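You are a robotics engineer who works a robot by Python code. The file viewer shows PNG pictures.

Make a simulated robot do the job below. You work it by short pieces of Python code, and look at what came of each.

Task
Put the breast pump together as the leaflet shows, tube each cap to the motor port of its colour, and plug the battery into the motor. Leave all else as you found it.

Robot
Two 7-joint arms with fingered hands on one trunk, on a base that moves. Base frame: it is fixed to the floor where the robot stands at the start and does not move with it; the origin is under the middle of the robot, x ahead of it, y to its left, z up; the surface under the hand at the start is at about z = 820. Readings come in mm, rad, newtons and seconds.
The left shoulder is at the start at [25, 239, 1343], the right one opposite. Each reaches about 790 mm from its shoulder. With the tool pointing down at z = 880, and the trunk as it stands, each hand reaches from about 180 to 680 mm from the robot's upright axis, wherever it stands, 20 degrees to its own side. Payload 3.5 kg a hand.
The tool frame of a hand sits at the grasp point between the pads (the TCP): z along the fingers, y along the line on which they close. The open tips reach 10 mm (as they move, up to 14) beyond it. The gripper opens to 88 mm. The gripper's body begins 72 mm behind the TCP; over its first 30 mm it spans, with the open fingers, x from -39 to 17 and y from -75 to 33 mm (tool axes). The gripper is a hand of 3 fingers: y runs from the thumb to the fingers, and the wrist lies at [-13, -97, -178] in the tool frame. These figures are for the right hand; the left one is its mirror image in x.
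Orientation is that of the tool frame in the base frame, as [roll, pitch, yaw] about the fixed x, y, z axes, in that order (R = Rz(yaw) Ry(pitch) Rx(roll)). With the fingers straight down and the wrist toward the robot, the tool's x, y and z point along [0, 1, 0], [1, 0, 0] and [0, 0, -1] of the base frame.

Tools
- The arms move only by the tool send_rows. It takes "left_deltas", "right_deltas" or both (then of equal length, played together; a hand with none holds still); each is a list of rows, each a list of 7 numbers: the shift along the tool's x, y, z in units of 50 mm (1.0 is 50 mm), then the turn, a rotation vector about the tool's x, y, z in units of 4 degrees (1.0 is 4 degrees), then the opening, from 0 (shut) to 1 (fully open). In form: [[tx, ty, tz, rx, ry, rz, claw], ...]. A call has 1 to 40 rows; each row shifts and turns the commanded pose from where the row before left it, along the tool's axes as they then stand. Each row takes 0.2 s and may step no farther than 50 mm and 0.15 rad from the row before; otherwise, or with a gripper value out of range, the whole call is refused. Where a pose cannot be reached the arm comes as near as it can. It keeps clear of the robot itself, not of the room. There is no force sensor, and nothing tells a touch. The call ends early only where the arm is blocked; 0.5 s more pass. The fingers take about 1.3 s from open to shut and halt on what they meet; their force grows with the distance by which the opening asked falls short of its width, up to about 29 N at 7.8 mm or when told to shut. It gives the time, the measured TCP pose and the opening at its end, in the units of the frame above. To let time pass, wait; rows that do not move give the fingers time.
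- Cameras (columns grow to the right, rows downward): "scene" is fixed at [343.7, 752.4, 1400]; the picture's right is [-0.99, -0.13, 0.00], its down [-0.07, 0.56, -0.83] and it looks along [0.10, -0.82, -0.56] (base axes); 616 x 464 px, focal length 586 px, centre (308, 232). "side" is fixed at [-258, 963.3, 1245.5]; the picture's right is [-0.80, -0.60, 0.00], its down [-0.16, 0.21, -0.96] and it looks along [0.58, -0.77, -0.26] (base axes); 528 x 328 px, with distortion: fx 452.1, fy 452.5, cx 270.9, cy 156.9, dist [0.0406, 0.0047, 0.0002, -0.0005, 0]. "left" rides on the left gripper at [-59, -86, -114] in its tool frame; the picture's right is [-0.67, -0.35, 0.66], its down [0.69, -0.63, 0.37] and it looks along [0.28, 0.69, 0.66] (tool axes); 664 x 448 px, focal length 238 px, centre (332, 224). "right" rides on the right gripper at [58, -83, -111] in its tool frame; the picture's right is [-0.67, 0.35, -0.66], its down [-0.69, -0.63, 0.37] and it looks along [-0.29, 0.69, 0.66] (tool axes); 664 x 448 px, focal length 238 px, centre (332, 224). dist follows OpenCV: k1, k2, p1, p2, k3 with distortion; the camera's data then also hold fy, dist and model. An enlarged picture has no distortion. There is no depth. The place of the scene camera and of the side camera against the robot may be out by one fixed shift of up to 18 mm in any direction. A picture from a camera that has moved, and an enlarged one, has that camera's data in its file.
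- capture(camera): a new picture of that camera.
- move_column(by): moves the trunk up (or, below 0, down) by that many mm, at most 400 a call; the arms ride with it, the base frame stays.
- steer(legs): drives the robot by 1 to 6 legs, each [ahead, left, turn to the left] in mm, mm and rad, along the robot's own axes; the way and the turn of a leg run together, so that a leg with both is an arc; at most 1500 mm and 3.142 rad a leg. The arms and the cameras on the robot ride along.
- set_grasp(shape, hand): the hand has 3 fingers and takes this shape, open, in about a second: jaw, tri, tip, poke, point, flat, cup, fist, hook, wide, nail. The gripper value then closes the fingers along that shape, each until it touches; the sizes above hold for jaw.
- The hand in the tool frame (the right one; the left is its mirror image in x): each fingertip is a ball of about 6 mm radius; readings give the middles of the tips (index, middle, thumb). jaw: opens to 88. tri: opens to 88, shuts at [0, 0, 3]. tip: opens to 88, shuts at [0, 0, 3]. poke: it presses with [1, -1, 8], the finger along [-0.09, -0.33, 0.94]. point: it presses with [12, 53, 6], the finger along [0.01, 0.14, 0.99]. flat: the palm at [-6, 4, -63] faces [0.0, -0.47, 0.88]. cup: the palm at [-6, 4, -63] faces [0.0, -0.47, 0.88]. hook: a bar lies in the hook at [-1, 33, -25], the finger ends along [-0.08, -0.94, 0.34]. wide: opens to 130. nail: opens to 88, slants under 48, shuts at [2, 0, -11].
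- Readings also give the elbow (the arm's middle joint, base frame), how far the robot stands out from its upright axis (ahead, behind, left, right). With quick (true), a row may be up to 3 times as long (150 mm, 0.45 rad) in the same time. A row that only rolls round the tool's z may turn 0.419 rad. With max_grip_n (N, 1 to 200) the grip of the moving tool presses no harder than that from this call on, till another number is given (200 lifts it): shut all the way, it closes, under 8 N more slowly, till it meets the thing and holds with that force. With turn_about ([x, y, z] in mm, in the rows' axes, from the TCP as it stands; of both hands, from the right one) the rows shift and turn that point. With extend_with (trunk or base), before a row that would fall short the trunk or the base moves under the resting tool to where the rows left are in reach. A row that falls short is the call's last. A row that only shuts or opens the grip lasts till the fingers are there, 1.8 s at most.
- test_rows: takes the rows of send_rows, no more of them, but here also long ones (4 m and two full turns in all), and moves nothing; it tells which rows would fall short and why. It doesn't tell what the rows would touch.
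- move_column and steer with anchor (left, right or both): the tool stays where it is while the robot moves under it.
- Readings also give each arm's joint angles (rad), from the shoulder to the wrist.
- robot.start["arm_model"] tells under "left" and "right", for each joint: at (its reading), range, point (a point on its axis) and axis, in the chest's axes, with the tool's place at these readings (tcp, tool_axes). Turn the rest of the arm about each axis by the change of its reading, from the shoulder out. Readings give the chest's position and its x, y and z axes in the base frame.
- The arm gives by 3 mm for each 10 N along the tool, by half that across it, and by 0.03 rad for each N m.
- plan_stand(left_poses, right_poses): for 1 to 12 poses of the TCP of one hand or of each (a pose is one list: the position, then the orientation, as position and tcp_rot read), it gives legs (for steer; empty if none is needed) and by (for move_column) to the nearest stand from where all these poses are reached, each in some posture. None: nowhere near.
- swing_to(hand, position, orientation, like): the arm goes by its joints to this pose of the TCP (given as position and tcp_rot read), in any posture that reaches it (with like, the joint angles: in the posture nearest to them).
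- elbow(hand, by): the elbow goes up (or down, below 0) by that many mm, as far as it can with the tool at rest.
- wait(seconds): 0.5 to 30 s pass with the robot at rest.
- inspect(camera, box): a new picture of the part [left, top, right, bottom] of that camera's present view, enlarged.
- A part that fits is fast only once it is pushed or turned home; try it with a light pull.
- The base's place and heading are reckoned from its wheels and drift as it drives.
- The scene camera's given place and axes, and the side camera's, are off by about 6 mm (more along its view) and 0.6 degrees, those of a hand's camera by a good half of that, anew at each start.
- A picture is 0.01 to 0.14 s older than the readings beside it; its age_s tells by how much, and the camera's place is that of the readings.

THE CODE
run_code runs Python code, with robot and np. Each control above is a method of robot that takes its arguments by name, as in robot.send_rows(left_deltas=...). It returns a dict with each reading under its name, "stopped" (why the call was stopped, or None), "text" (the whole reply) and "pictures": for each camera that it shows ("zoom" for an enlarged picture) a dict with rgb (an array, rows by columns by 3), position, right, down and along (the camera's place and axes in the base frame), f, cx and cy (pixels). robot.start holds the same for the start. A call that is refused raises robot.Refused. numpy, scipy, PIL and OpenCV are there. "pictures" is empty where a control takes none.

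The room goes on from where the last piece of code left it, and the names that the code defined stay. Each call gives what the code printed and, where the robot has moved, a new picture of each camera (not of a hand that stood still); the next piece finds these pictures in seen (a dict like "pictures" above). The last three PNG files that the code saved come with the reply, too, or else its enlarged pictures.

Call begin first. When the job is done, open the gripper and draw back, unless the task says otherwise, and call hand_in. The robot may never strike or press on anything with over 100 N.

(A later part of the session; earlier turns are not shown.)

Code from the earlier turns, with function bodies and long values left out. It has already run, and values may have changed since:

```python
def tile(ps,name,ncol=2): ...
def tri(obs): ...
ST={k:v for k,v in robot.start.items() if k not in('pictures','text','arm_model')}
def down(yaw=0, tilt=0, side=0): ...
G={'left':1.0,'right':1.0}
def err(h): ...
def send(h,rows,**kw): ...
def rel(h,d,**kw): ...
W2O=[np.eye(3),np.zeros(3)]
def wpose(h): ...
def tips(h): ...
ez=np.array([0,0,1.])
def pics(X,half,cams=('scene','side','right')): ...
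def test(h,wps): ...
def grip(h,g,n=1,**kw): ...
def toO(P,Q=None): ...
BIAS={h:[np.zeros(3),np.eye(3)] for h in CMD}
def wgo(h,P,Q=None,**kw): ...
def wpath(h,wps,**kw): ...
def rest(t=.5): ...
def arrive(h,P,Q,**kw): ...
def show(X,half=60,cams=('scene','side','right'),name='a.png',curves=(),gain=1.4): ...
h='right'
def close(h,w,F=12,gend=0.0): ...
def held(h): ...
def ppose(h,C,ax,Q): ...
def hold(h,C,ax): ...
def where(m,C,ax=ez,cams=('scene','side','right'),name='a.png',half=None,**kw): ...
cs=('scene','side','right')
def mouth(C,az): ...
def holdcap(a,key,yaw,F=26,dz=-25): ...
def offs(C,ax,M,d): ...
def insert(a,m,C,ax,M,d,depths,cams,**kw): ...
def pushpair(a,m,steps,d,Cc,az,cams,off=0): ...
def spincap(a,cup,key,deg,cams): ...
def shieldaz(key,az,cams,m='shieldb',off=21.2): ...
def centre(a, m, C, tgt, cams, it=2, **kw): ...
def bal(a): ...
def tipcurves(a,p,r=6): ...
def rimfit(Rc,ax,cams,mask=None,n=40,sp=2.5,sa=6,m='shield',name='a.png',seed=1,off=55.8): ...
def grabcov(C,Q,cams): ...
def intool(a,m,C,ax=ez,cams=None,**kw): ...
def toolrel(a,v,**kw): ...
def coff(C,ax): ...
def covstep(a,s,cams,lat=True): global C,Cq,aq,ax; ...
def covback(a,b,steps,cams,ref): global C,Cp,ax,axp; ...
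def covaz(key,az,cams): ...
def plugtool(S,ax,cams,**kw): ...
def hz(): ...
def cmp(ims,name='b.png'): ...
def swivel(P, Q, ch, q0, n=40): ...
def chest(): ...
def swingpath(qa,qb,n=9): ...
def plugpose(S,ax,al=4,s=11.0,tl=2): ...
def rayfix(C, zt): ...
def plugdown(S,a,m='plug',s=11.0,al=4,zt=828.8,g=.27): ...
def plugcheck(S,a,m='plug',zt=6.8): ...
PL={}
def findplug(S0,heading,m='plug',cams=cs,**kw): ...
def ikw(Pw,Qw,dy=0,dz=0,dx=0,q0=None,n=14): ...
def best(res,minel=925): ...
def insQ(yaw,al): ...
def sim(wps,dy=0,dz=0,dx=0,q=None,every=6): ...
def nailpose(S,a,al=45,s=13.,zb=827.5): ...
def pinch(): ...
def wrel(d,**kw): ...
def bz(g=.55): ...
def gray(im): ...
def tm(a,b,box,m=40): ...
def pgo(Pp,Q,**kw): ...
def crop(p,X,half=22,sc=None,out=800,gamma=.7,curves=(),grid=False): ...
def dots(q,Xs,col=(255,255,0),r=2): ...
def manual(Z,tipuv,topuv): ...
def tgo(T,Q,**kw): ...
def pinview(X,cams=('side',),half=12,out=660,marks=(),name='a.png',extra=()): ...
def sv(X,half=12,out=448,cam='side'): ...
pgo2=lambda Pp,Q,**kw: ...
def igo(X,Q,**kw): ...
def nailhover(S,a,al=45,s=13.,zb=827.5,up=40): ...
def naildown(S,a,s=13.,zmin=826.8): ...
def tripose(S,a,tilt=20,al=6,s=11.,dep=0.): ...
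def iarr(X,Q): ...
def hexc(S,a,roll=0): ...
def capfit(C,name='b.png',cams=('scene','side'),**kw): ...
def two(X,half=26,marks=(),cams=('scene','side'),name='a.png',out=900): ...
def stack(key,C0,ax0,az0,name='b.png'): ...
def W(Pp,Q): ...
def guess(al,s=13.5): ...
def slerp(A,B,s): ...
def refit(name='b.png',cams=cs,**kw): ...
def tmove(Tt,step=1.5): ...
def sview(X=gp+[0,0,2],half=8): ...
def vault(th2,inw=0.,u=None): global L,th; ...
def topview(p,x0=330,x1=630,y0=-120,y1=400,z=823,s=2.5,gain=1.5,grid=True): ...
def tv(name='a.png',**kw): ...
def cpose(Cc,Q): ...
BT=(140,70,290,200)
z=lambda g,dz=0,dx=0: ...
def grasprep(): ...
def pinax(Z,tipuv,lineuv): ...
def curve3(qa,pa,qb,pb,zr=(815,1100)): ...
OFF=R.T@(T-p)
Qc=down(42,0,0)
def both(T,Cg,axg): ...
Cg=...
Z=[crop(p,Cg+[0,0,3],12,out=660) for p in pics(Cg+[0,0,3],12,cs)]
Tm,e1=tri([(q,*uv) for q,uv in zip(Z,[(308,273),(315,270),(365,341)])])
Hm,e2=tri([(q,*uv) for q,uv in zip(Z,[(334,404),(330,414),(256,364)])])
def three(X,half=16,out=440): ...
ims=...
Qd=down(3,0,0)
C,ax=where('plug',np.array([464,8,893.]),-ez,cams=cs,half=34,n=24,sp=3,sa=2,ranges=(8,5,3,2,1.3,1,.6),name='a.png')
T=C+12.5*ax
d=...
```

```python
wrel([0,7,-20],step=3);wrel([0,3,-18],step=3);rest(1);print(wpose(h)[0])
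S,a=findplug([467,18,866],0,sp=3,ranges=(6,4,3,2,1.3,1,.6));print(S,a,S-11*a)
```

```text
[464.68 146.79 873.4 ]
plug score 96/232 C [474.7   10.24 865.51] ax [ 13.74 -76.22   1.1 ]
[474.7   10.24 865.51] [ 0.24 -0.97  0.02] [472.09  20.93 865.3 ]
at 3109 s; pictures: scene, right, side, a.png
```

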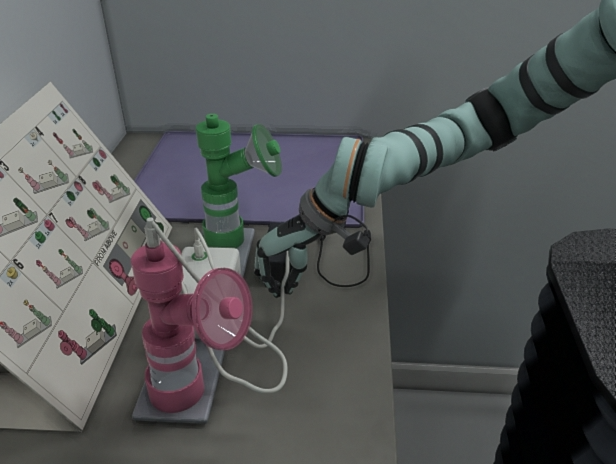

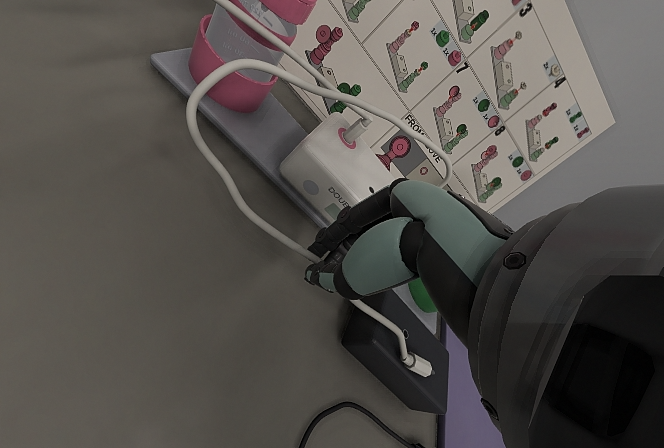

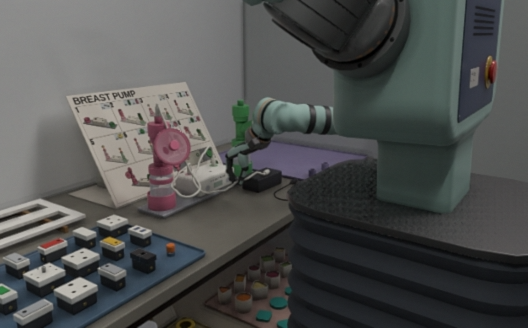

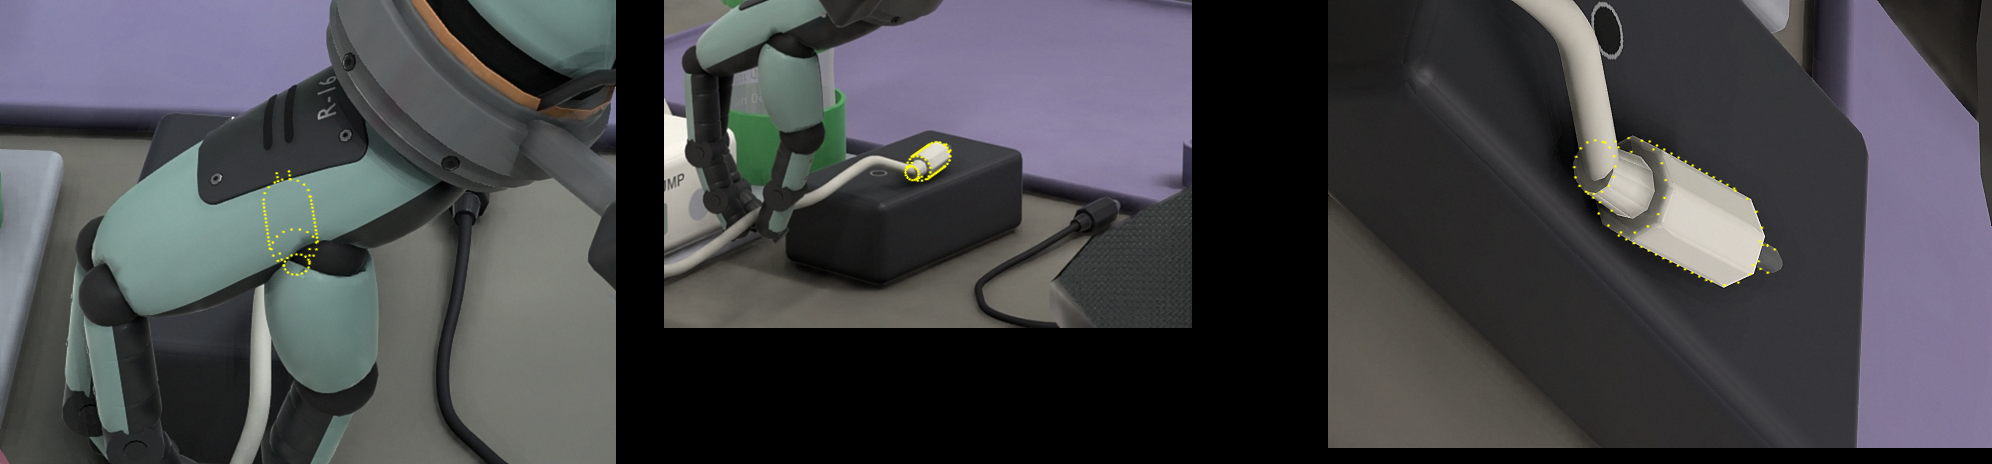

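```python
wrel([-4,16,-8],step=2.5);rest(1)
S,a=findplug(S+[-3,15,0],10,cams=('side','right'),sp=3,ranges=(6,4,3,2,1.3,1,.6));print(S,a,S-11*a)
wrel([0,-3,-14],step=3)
send(h,[[0,0,0,0,0,0,g] for g in (.07,.12,.2,.3,.3)],max_grip_n=5);G[h]=.3;rest(1)
wrel([0,0,50],step=5);rest(1)
S,a=findplug(S,np.degrees(np.arctan2(a[0],-a[1])),sp=3,ranges=(6,4,3,2,1.3,1,.6));print(S,a,S-11*a)
```

```text
plug score 103/155 C [470.89  26.29 866.11] ax [  7.17 -82.8    0.55]
[470.89  26.29 866.11] [ 0.12 -0.99  0.01] [469.52  37.2  866.01]
plug score 124/236 C [469.52  31.96 866.46] ax [  7.43 -82.55   0.54]
[469.52  31.96 866.46] [ 0.13 -0.99  0.01] [468.1   42.86 866.36]
at 3121 s; pictures: scene, right, side, a.png
```

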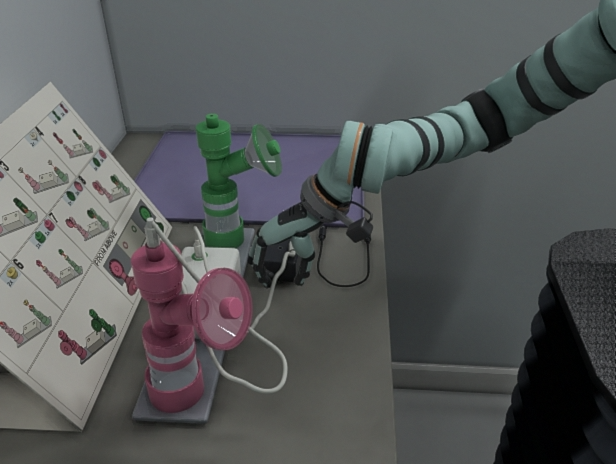

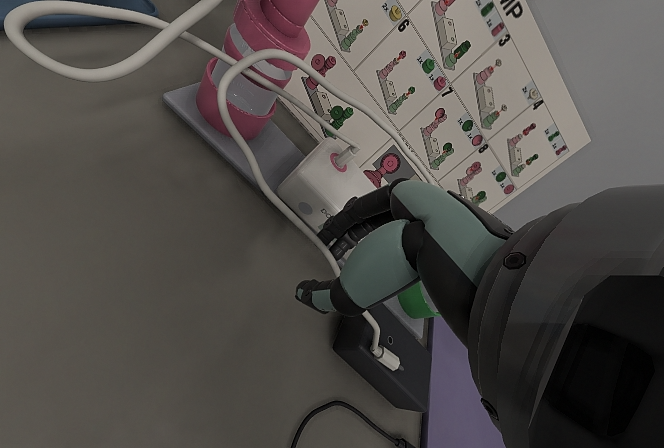

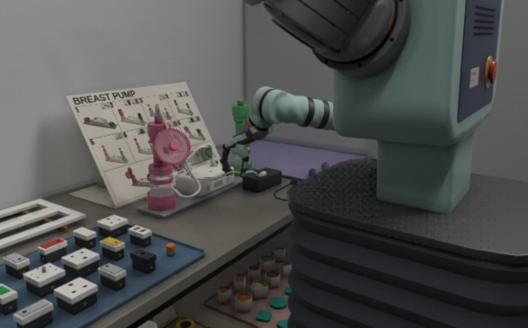

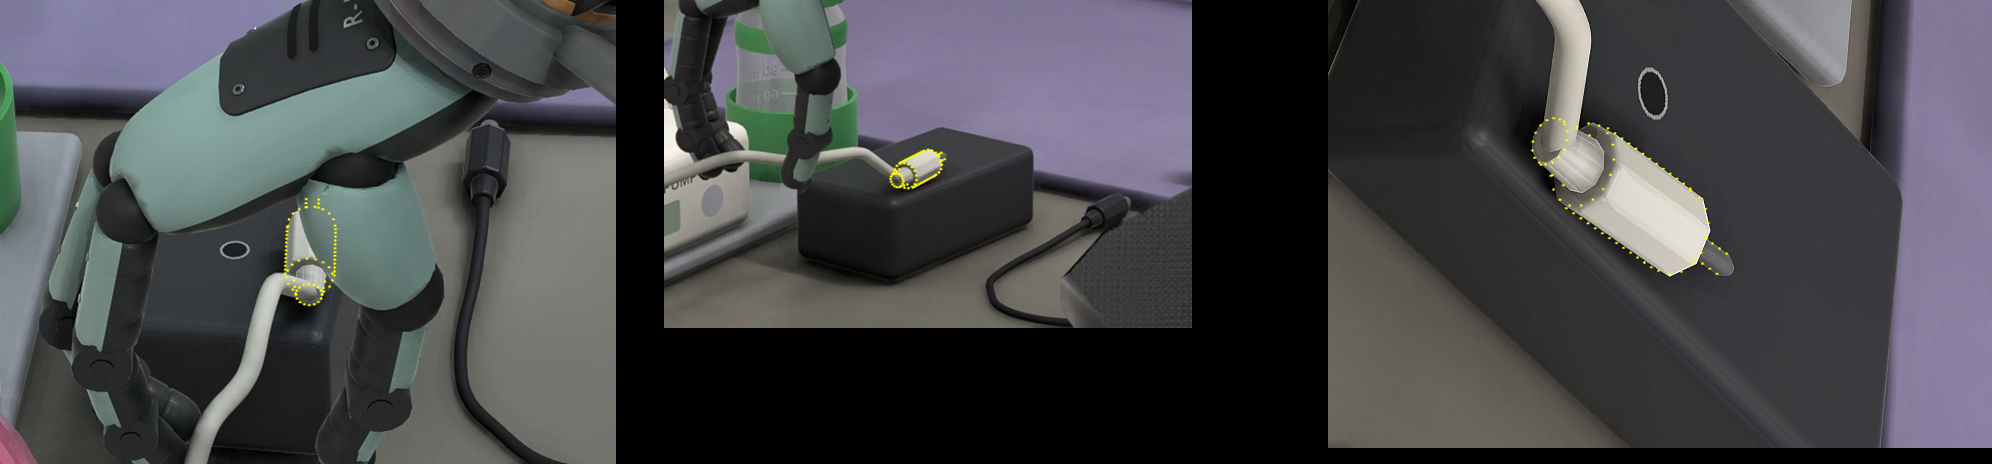

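```python
PL['B']=(S,a)
wrel([0,0,25],step=6);grip(h,.27,1)
Qb=down(2,25,-18);ct=np.array([-1.4,.3,2.0]);Cc=np.array([462.8,42.9,866.2])
Pb=Cc-Qb@ct
wgo(h,Pb+[-15,15,60],Qb,step=10,astep=3,quiet=True)
arrive(h,Pb+Qb@[0,0,-16],Qb,step=8)
wrel(Qb@[0,0,16],step=2);print(wpose(h)[0]-Pb,err(h)[0]-BIAS[h][0],tips(h))
Z=two(Cc,28,out=660);tile([Z[0],Z[1],bz()],'a.png',3)
```

```text
right width 25.1 [[7.0, 18.1, 2.8], [-7.0, 18.6, 2.4], [0.3, -17.2, 1.7]]
right arrived [455.74  48.99 881.9 ] off [ 0.5  -0.55  0.7 ] [-0.01 -0.04 -0.14] elb [127.8, -145.1, 1041.2]
[-0.5  -0.43  0.29] [-0.75 -0.16 -0.06] [[479.19  50.79 870.16]
 [478.49  37.54 875.44]
 [444.67  43.23 857.84]]
at 3132 s; pictures: scene, right, side, a.png
```

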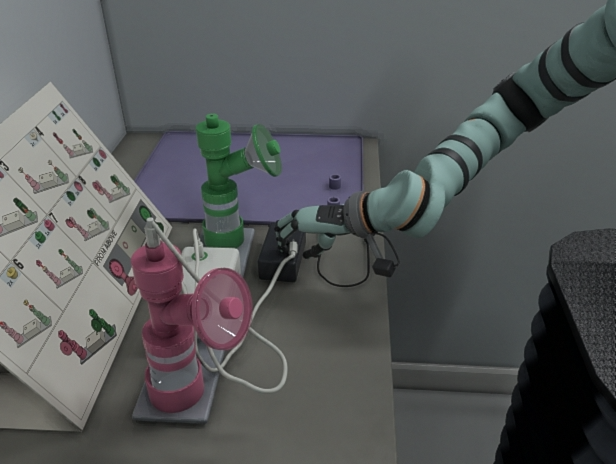

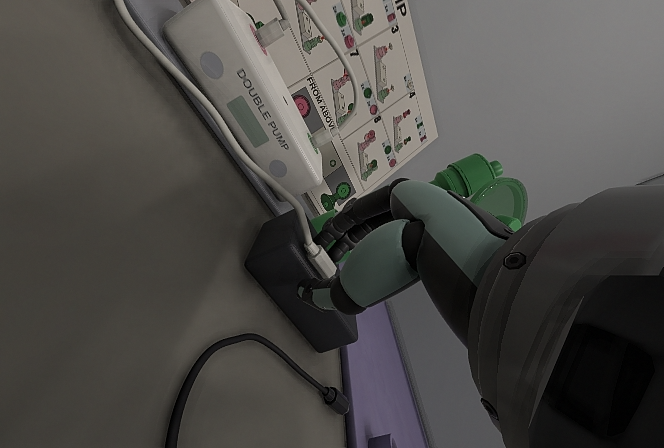

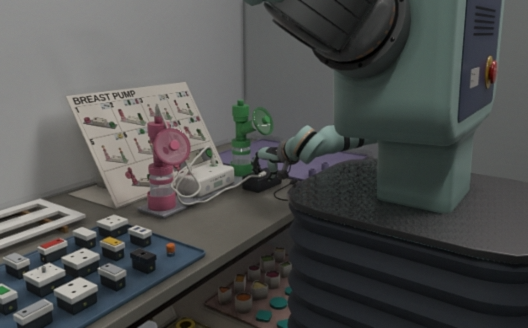

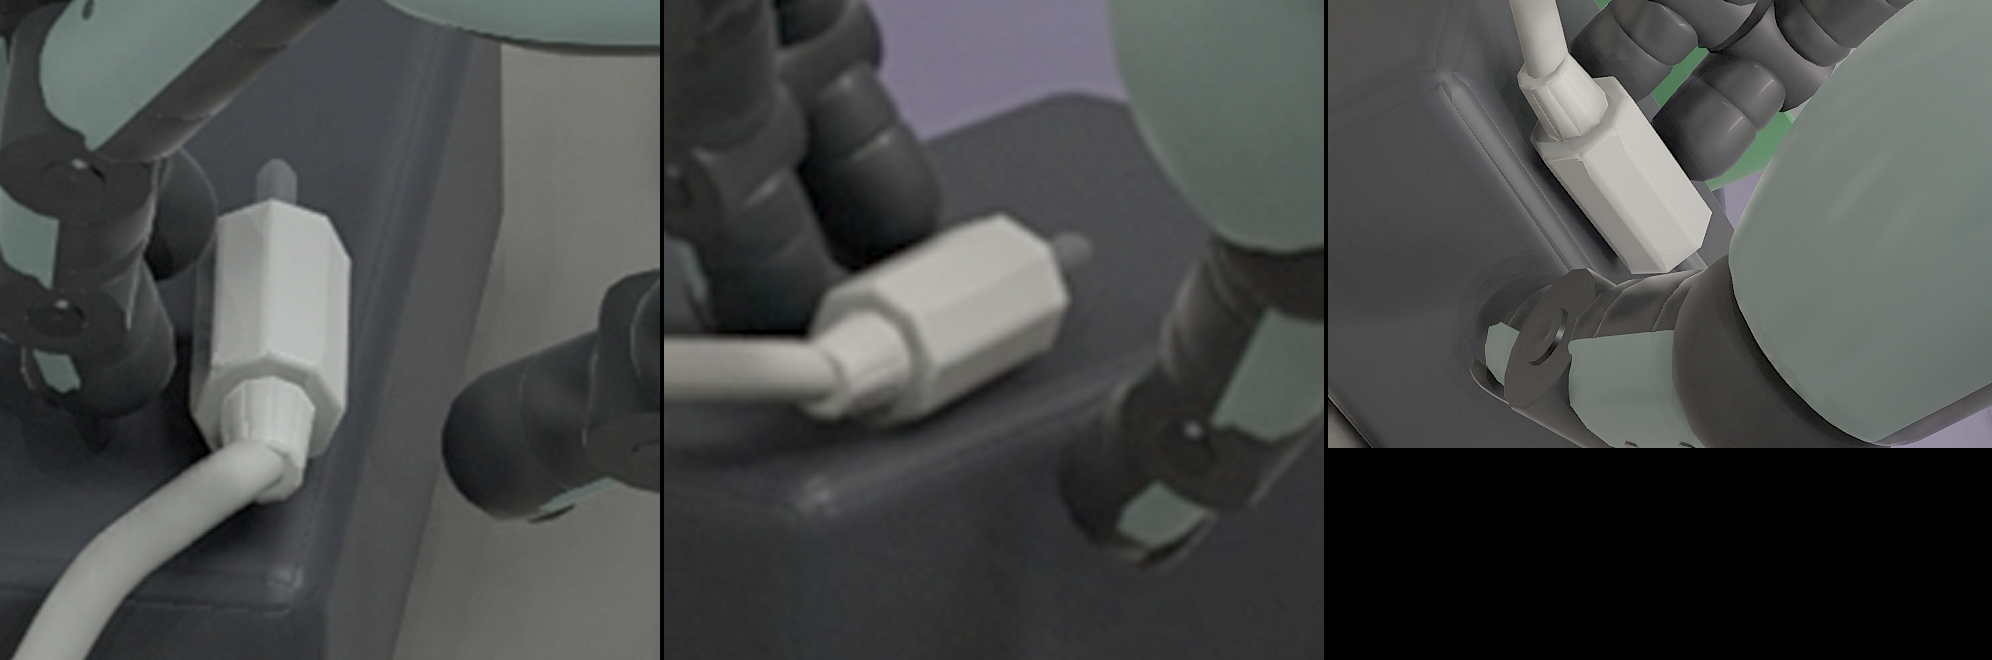

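```python
import inspect
print(Cc,ct,Qb,wpose(h))
Z=two(np.array([468.1,42.9,866.3]),45,out=800)
close(h,11,F=6)
grip(h,0.0,3,max_grip_n=12)
Z=two(np.array([468.1,42.9,866.3]),45,out=800,name='b.png')
from PIL import Image
Image.fromarray(bz()).save('c.png')
```

```text
[462.8  42.9 866.2] [-1.4  0.3  2. ] [[ 0.1   0.91  0.41]
 [ 0.96  0.03 -0.29]
 [-0.28  0.42 -0.86]] (array([461.34,  44.39, 867.7 ]), array([[ 0.1 ,  0.91,  0.41],
       [ 0.95,  0.03, -0.3 ],
       [-0.28,  0.42, -0.86]]))
right closed 13.1 [[7.0, 11.4, 3.2], [-5.8, 10.8, 3.3], [-1.0, -9.6, 2.2]]
right width 12.3 [[7.1, 9.5, 2.7], [-8.4, 9.8, 3.3], [-1.0, -9.6, 2.2]]
at 3136 s; pictures: scene, right, side, a.png, b.png, c.png
```

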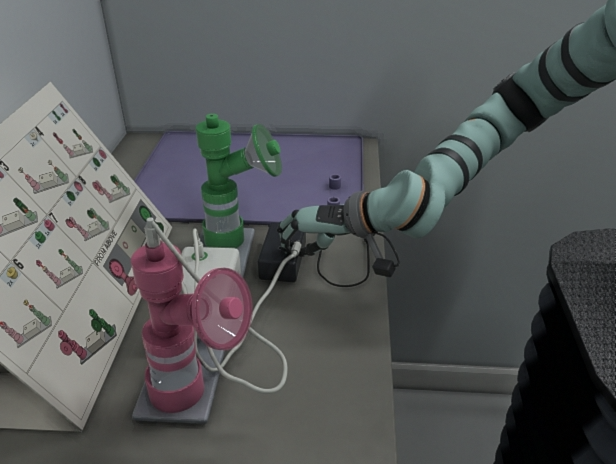

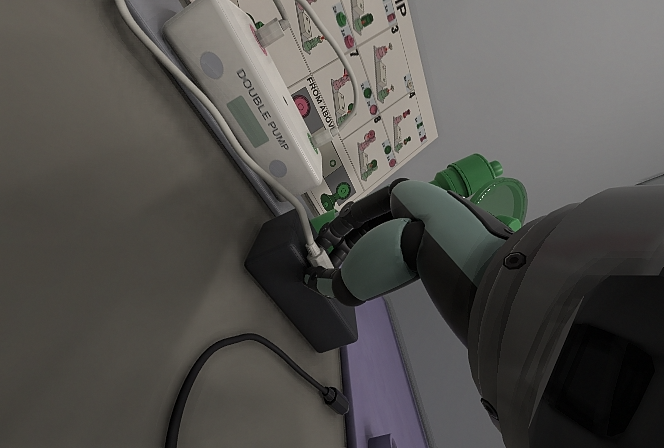

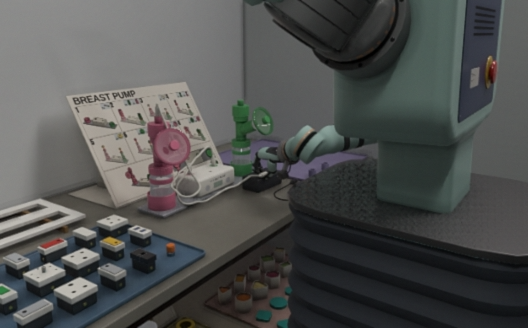

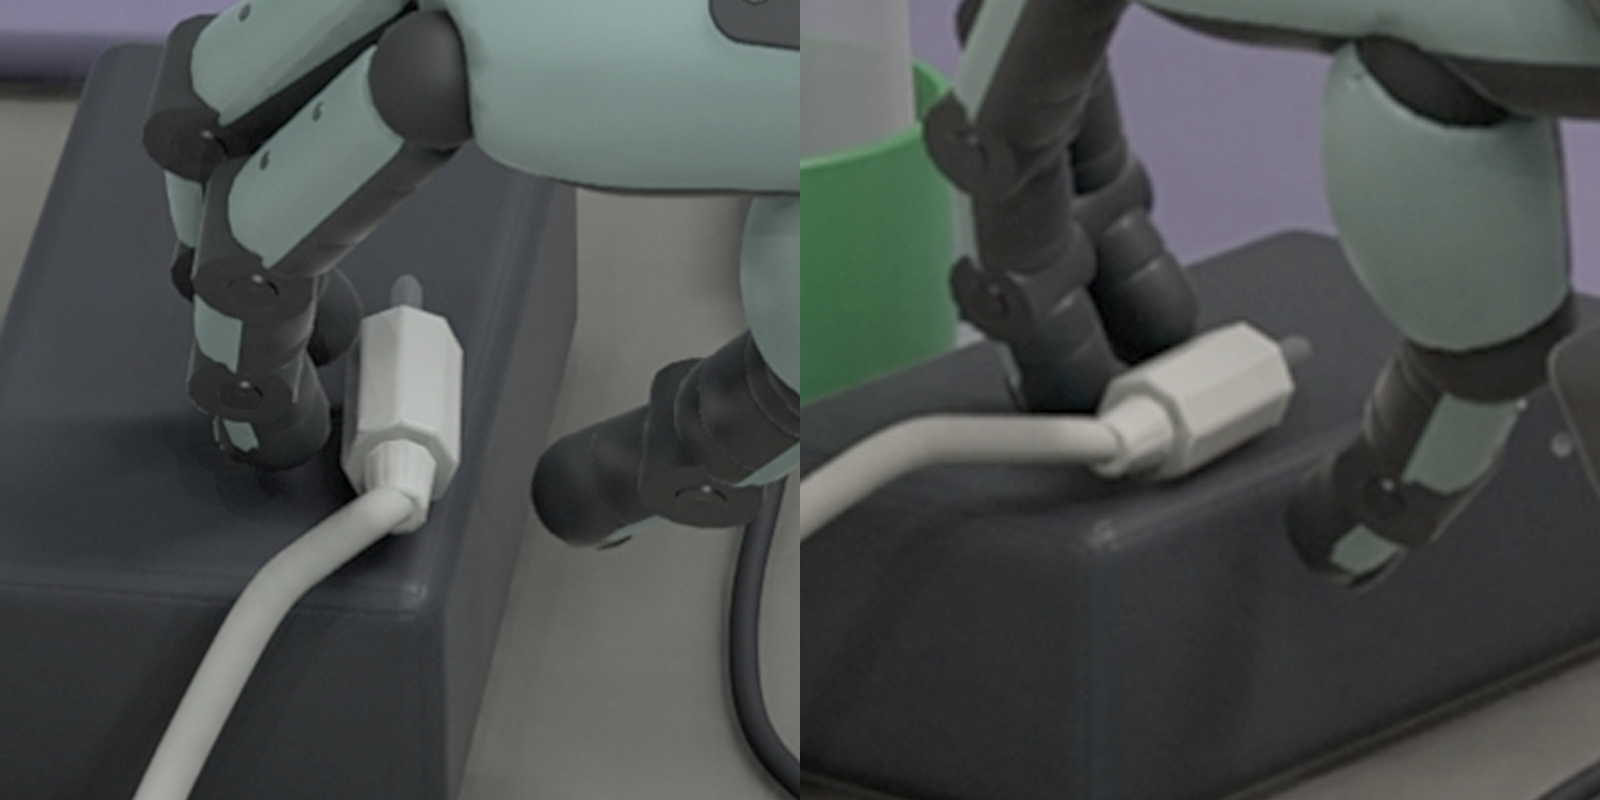

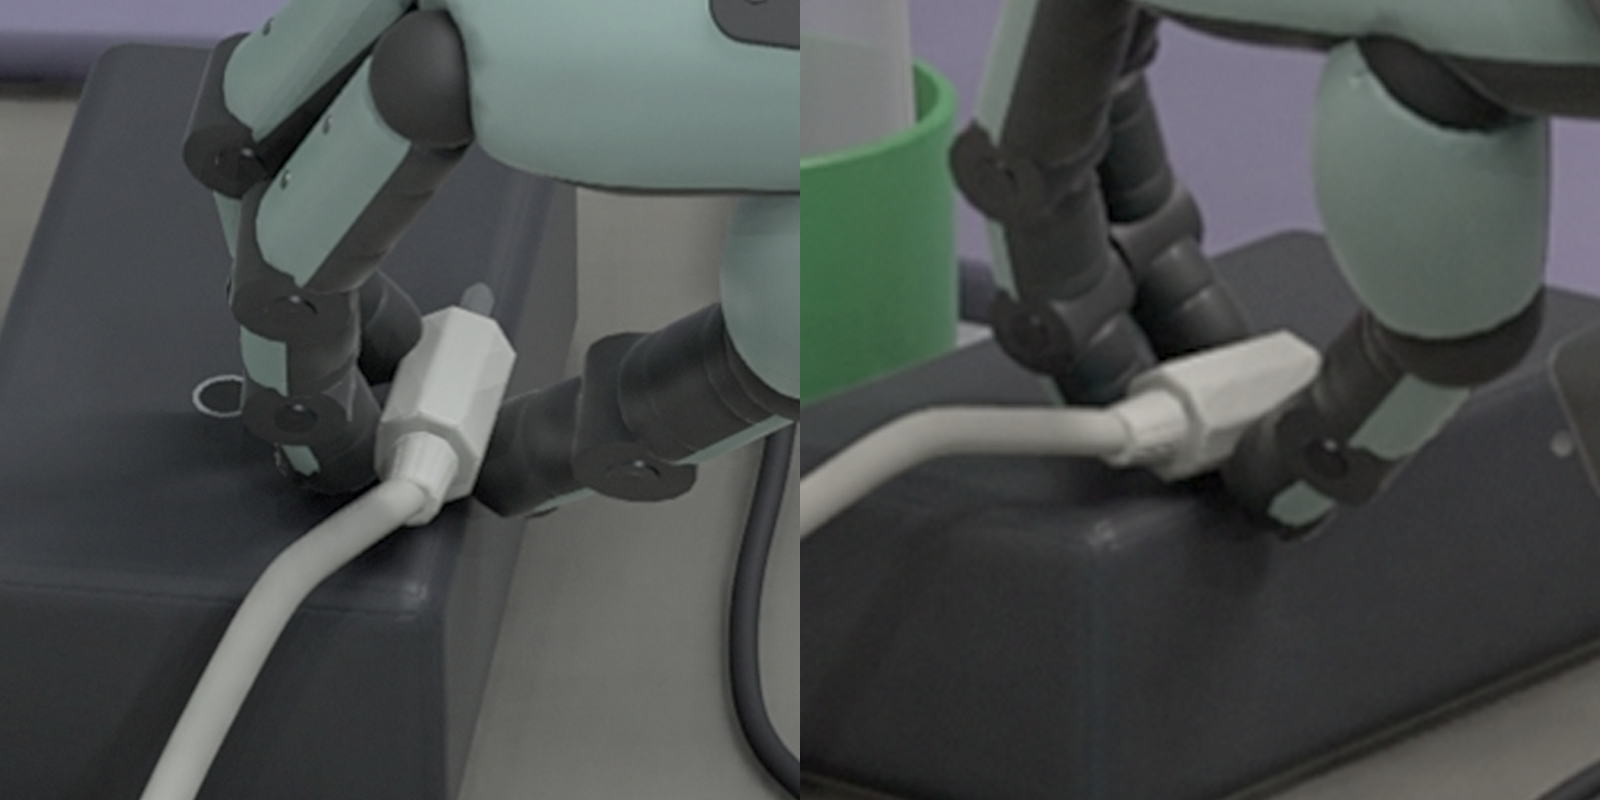

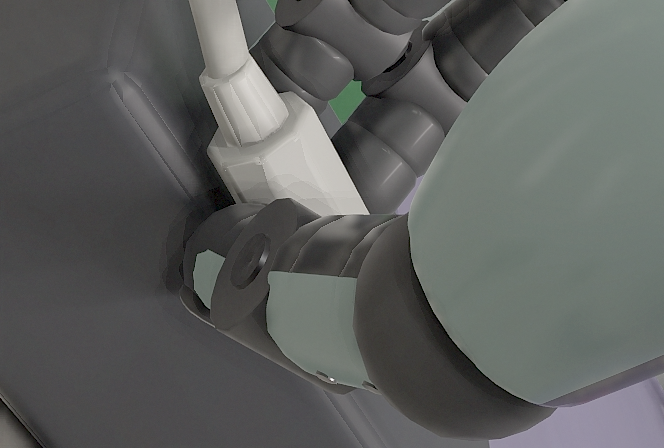

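```python
ax=np.array([-.1,-.99,.05]);ax/=np.linalg.norm(ax)
hold(h,np.array([463,43,867.5])+22.8*ax,ax)
refit(sp=2.5,sa=8,name='a.png');grasprep()
b0=bz()
for i in range(3): wrel([0,0,4])
b1=bz();print(tm(b0,b1,BT),ST['right_width'],ST['right_fingertips'])
refit();grasprep()
Image.fromarray(b1).save('c.png')
```

```text
plug score 67/133 C [462.66  34.13 866.9 ] ax [ -2.52 -86.74  -2.08]
tip [462.15  22.35 866.47] tilt from vertical 87.9 tool (array([-20.67,  -0.48,   8.05]), array([-0.95, -0.08,  0.31]))
centre in tool [0.92 1.44 0.99] alpha [-4.84 18.04] tips from shoulder [17.    2.16  7.87] tips beyond axis [ 3.53 -0.7   0.55]
[ 1.04 -0.57  0.89] 12.1 [[7.1, 9.5, 2.7], [-8.4, 9.8, 3.3], [-1.0, -9.6, 2.2]]
plug score 65/132 C [463.6   34.17 878.06] ax [ -2.31 -86.09  -3.15]
tip [463.12  22.4  877.41] tilt from vertical 86.8 tool (array([-20.81,  -1.31,   9.04]), array([-0.94, -0.09,  0.33]))
centre in tool [0.64 0.75 1.59] alpha [-5.16 19.08] tips from shoulder [17.5   2.75  8.33] tips beyond axis [ 3.15 -1.35  0.04]
at 3139 s; pictures: scene, right, side, a.png, b.png, c.png
```

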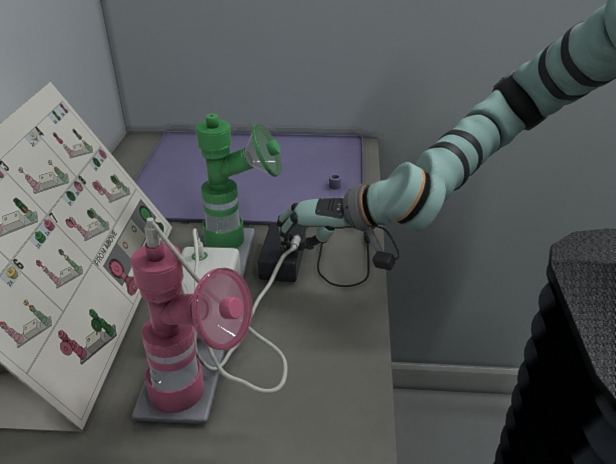

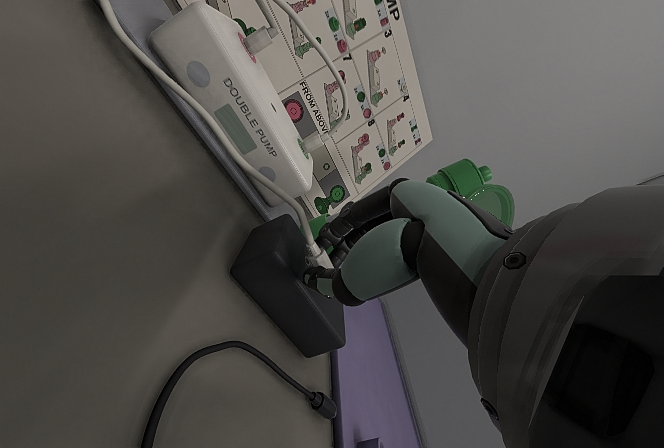

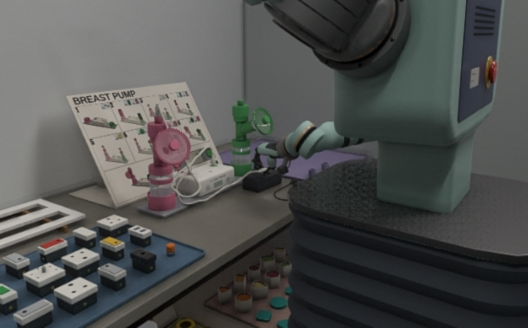

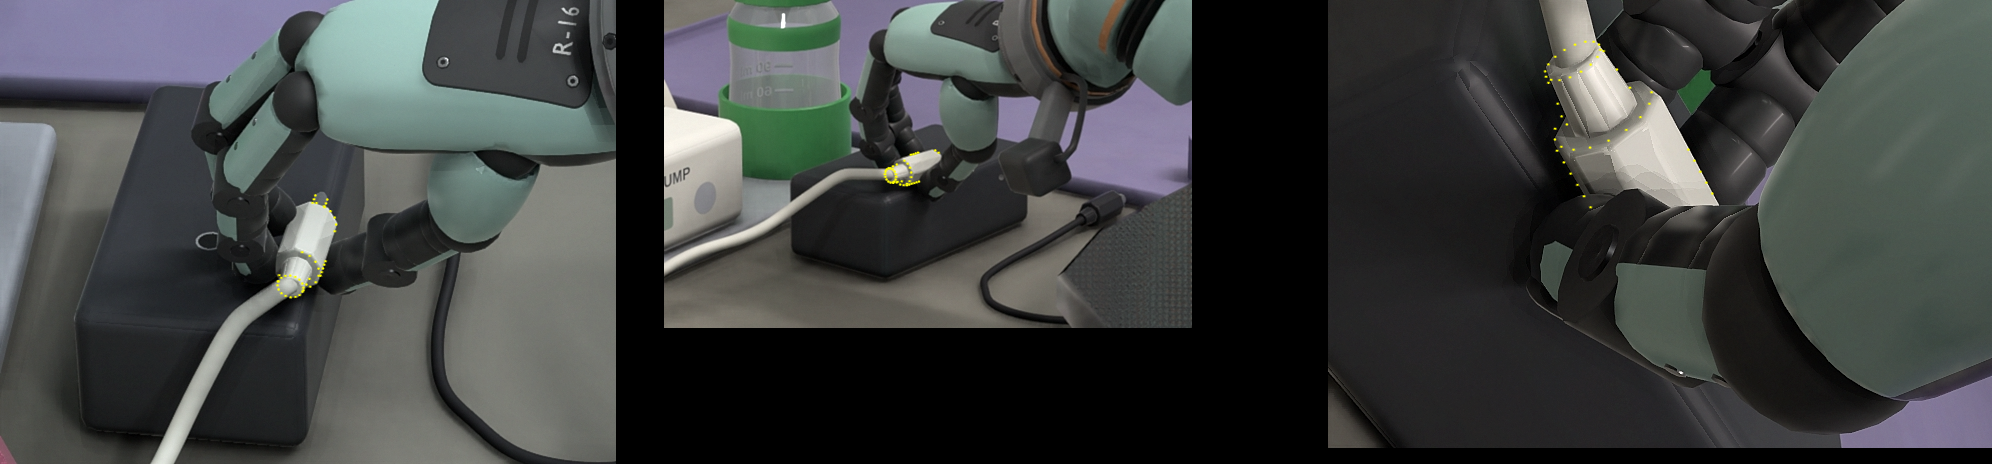

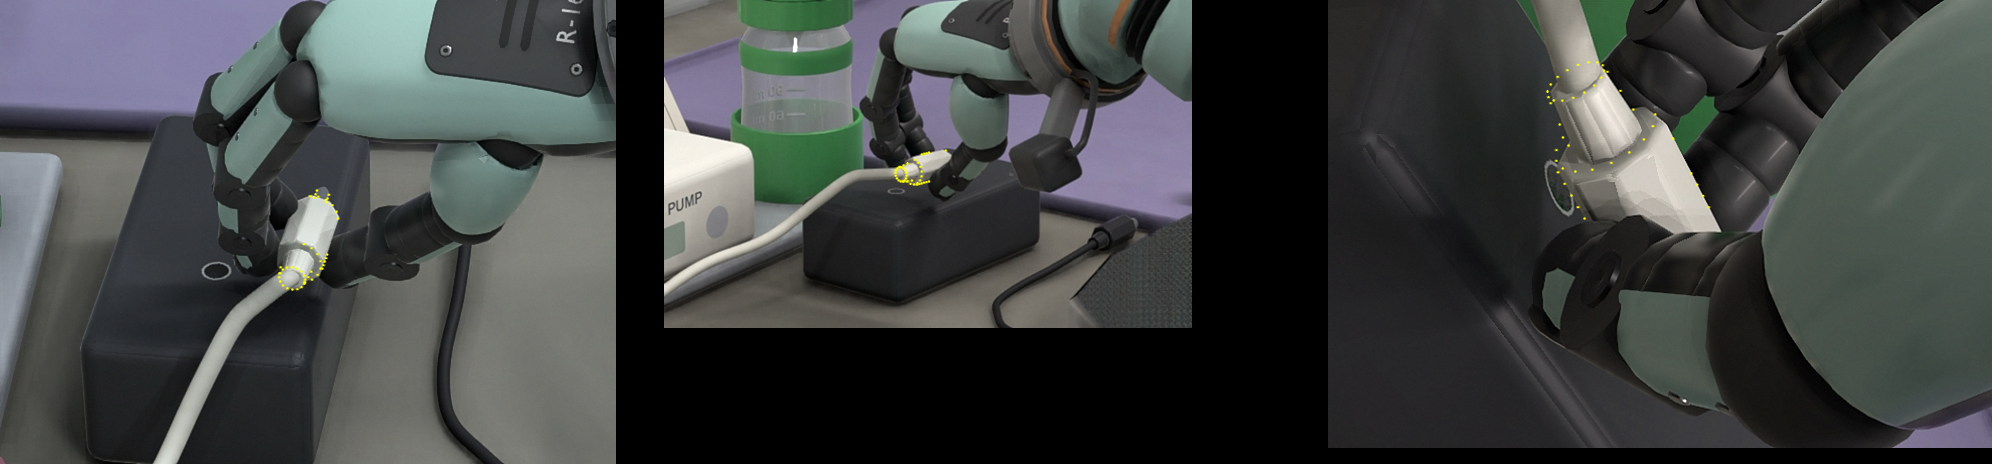

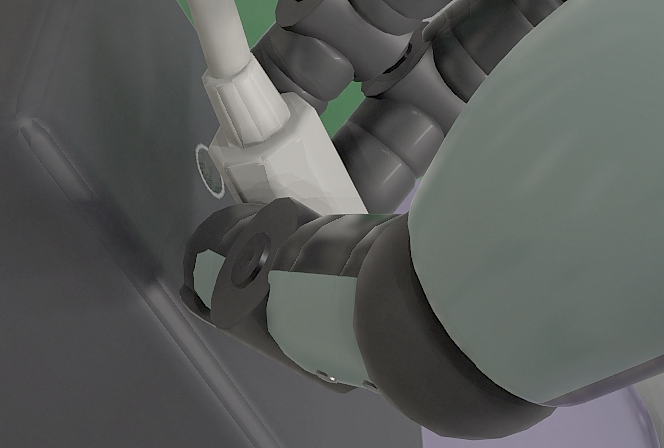

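```python
p0,R0=wpose(h)
P1,Q1=ppose(h,np.array([470,85,885.]),-ez,insQ(50,18));print(P1,Q1,P1+Q1@[-13,-97,-178])
wps=[(p0+[0,8,14],R0)]+[(p0+[0,8,14]+(P1-p0-[0,8,14])*s,slerp(R0,Q1,s)) for s in (.25,.5,.75,1)]
print(test(h,[toO(*w) for w in wps]))
for w in wps:
    print(np.round(w[0]),'wrist',np.round(w[0]+w[1]@[-13,-97,-178]),'cam',np.round(w[0]+w[1]@[58,-83,-111]))
```

```text
[468.34  84.16 907.65] [[ 0.15  0.76  0.63]
 [ 0.31 -0.64  0.71]
 [ 0.94  0.09 -0.33]] [280.39  16.68 944.86]
every row is in reach
[463.  53. 894.] wrist [ 300.   90. 1010.] cam [347. 139. 938.]
[464.  61. 897.] wrist [ 296.   62. 1011.] cam [349. 131. 964.]
[465.  69. 901.] wrist [290.  37. 999.] cam [349. 115. 983.]
[467.  76. 904.] wrist [285.  21. 975.] cam [347.  96. 992.]
[468.  84. 908.] wrist [280.  17. 945.] cam [344.  77. 991.]
at 3139 s; pictures: scene, side
```

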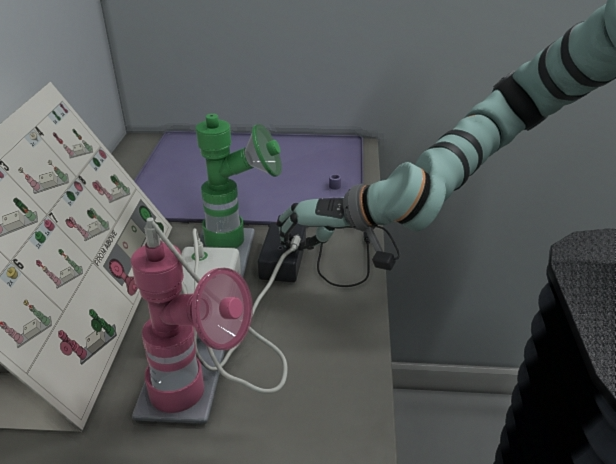

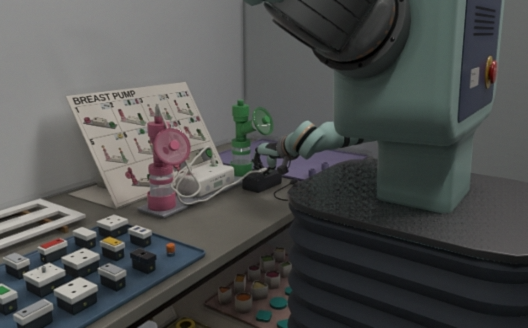

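```python
P1=P1+[0,0,8]
wps=[(p0+[0,8,14],R0)]+[(p0+[0,8,14]+(P1-p0-[0,8,14])*s,slerp(R0,Q1,s)) for s in (.25,.5,.75,1)]
for w in wps[:3]:
    wgo(h,*w,step=6,astep=2,quiet=True);b=bz();print(tm(b1,b,BT),ST['right_width'],ST['right_fingertips'])
Image.fromarray(b).save('c.png');Z=two(held(h)[0]+[20,60,0],150,out=800)
```

```text
[ 0.99 -0.1   0.97] 12.1 [[7.1, 9.5, 2.7], [-8.4, 9.8, 3.3], [-1.0, -9.6, 2.2]]
[40.   24.58  0.34] 12.5 [[7.0, 10.7, 2.2], [-8.4, 9.8, 3.3], [-1.0, -9.6, 2.2]]
[-1.81 -5.7   0.34] 12.5 [[7.0, 10.7, 2.2], [-8.4, 9.8, 3.3], [-1.0, -9.6, 2.2]]
at 3145 s; pictures: scene, right, side, c.png, a.png
```

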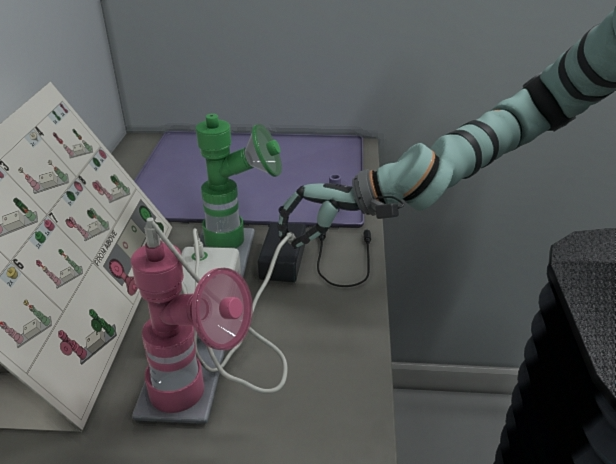

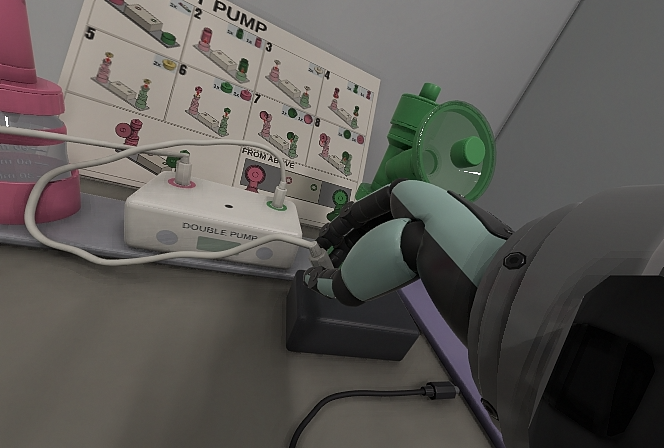

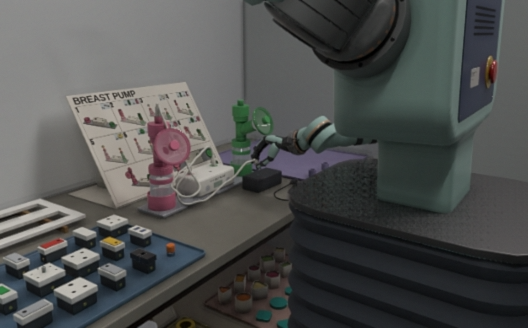

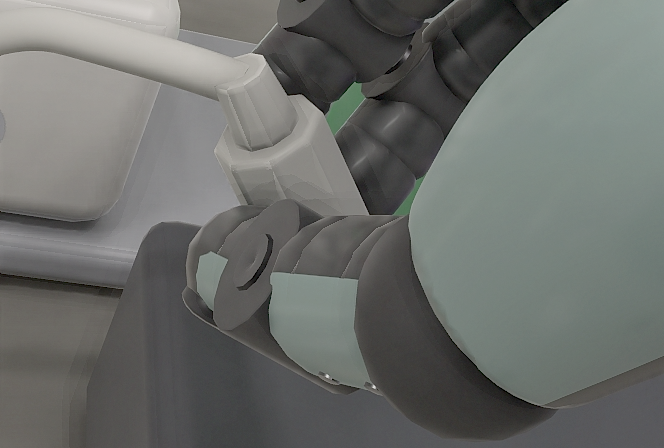

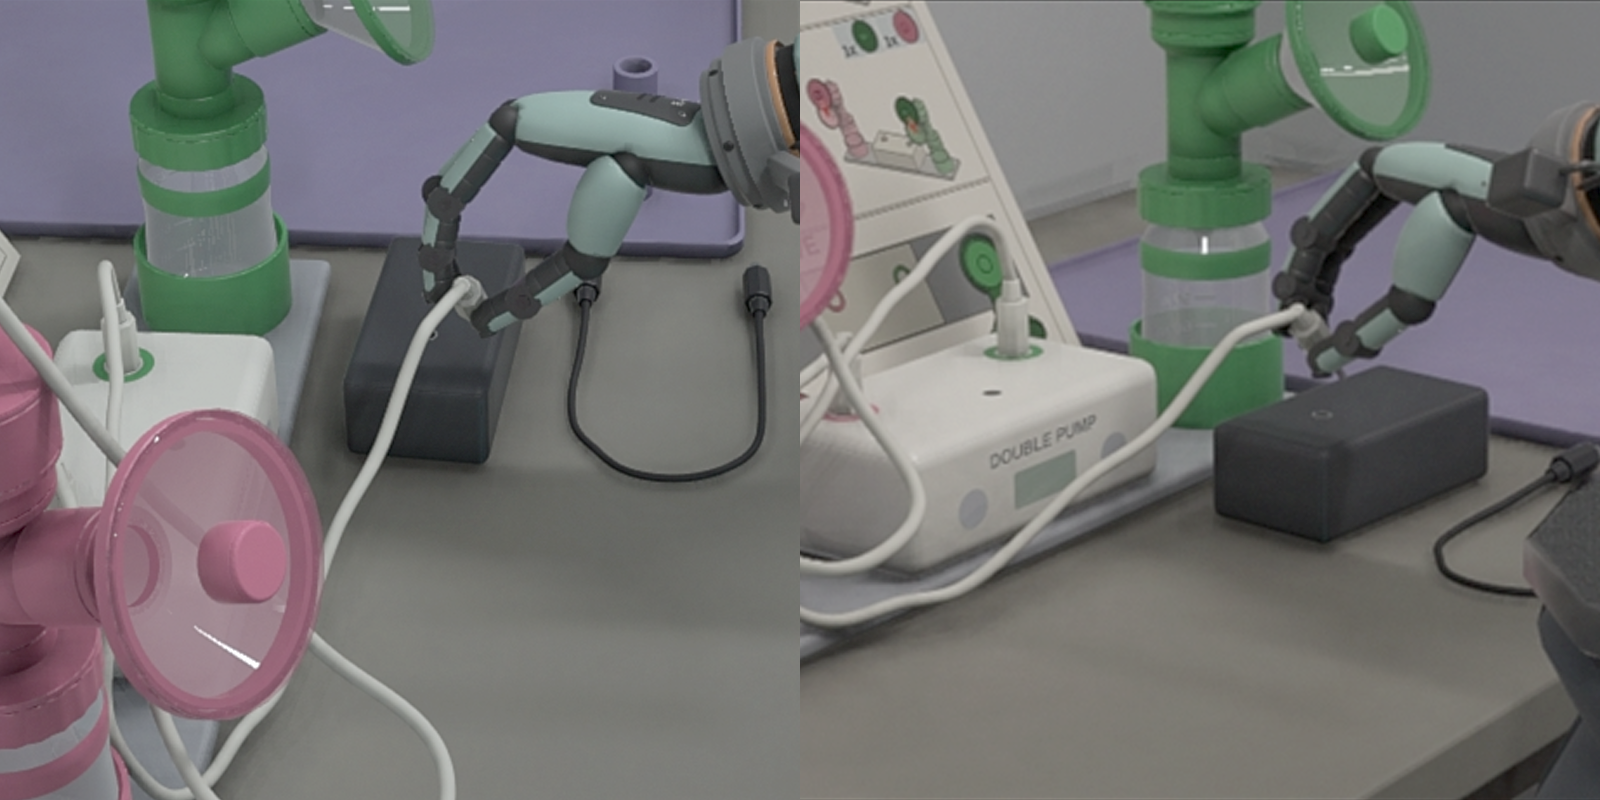

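```python
BT2=(240,105,325,195);b2=b
print(tm(b1,b2,BT2))
for w in wps[3:]:
    wgo(h,*w,step=6,astep=2,quiet=True);b=bz();print(tm(b2,b,BT2),ST['right_width'],ST['right_fingertips'])
rest();refit();grasprep()
Image.fromarray(b).save('c.png');Z=two(held(h)[0]+[40,40,30],170,out=800)
```

```text
[ 2.26 -2.15  0.6 ]
[0.14 1.53 0.95] 11.9 [[7.0, 10.7, 2.2], [-6.5, 10.0, 3.1], [-1.0, -9.6, 2.2]]
[-0.7  -1.49  0.93] 11.8 [[7.0, 10.7, 2.2], [-6.5, 10.0, 3.1], [1.8, -10.0, 1.9]]
plug score 76/176 C [468.96  85.98 903.63] ax [  4.23   4.   -84.18]
tip [469.83  86.8  891.9 ] tilt from vertical 5.8 tool (array([-21.01,  -1.17,  10.15]), array([-0.9 , -0.08,  0.42]))
centre in tool [-0.44  0.59  0.49] alpha [-4.43 25.08] tips from shoulder [17.77  5.15 11.61] tips beyond axis [ 4.7  -0.21  2.22]
at 3151 s; pictures: scene, right, side, b.png, c.png, a.png
```

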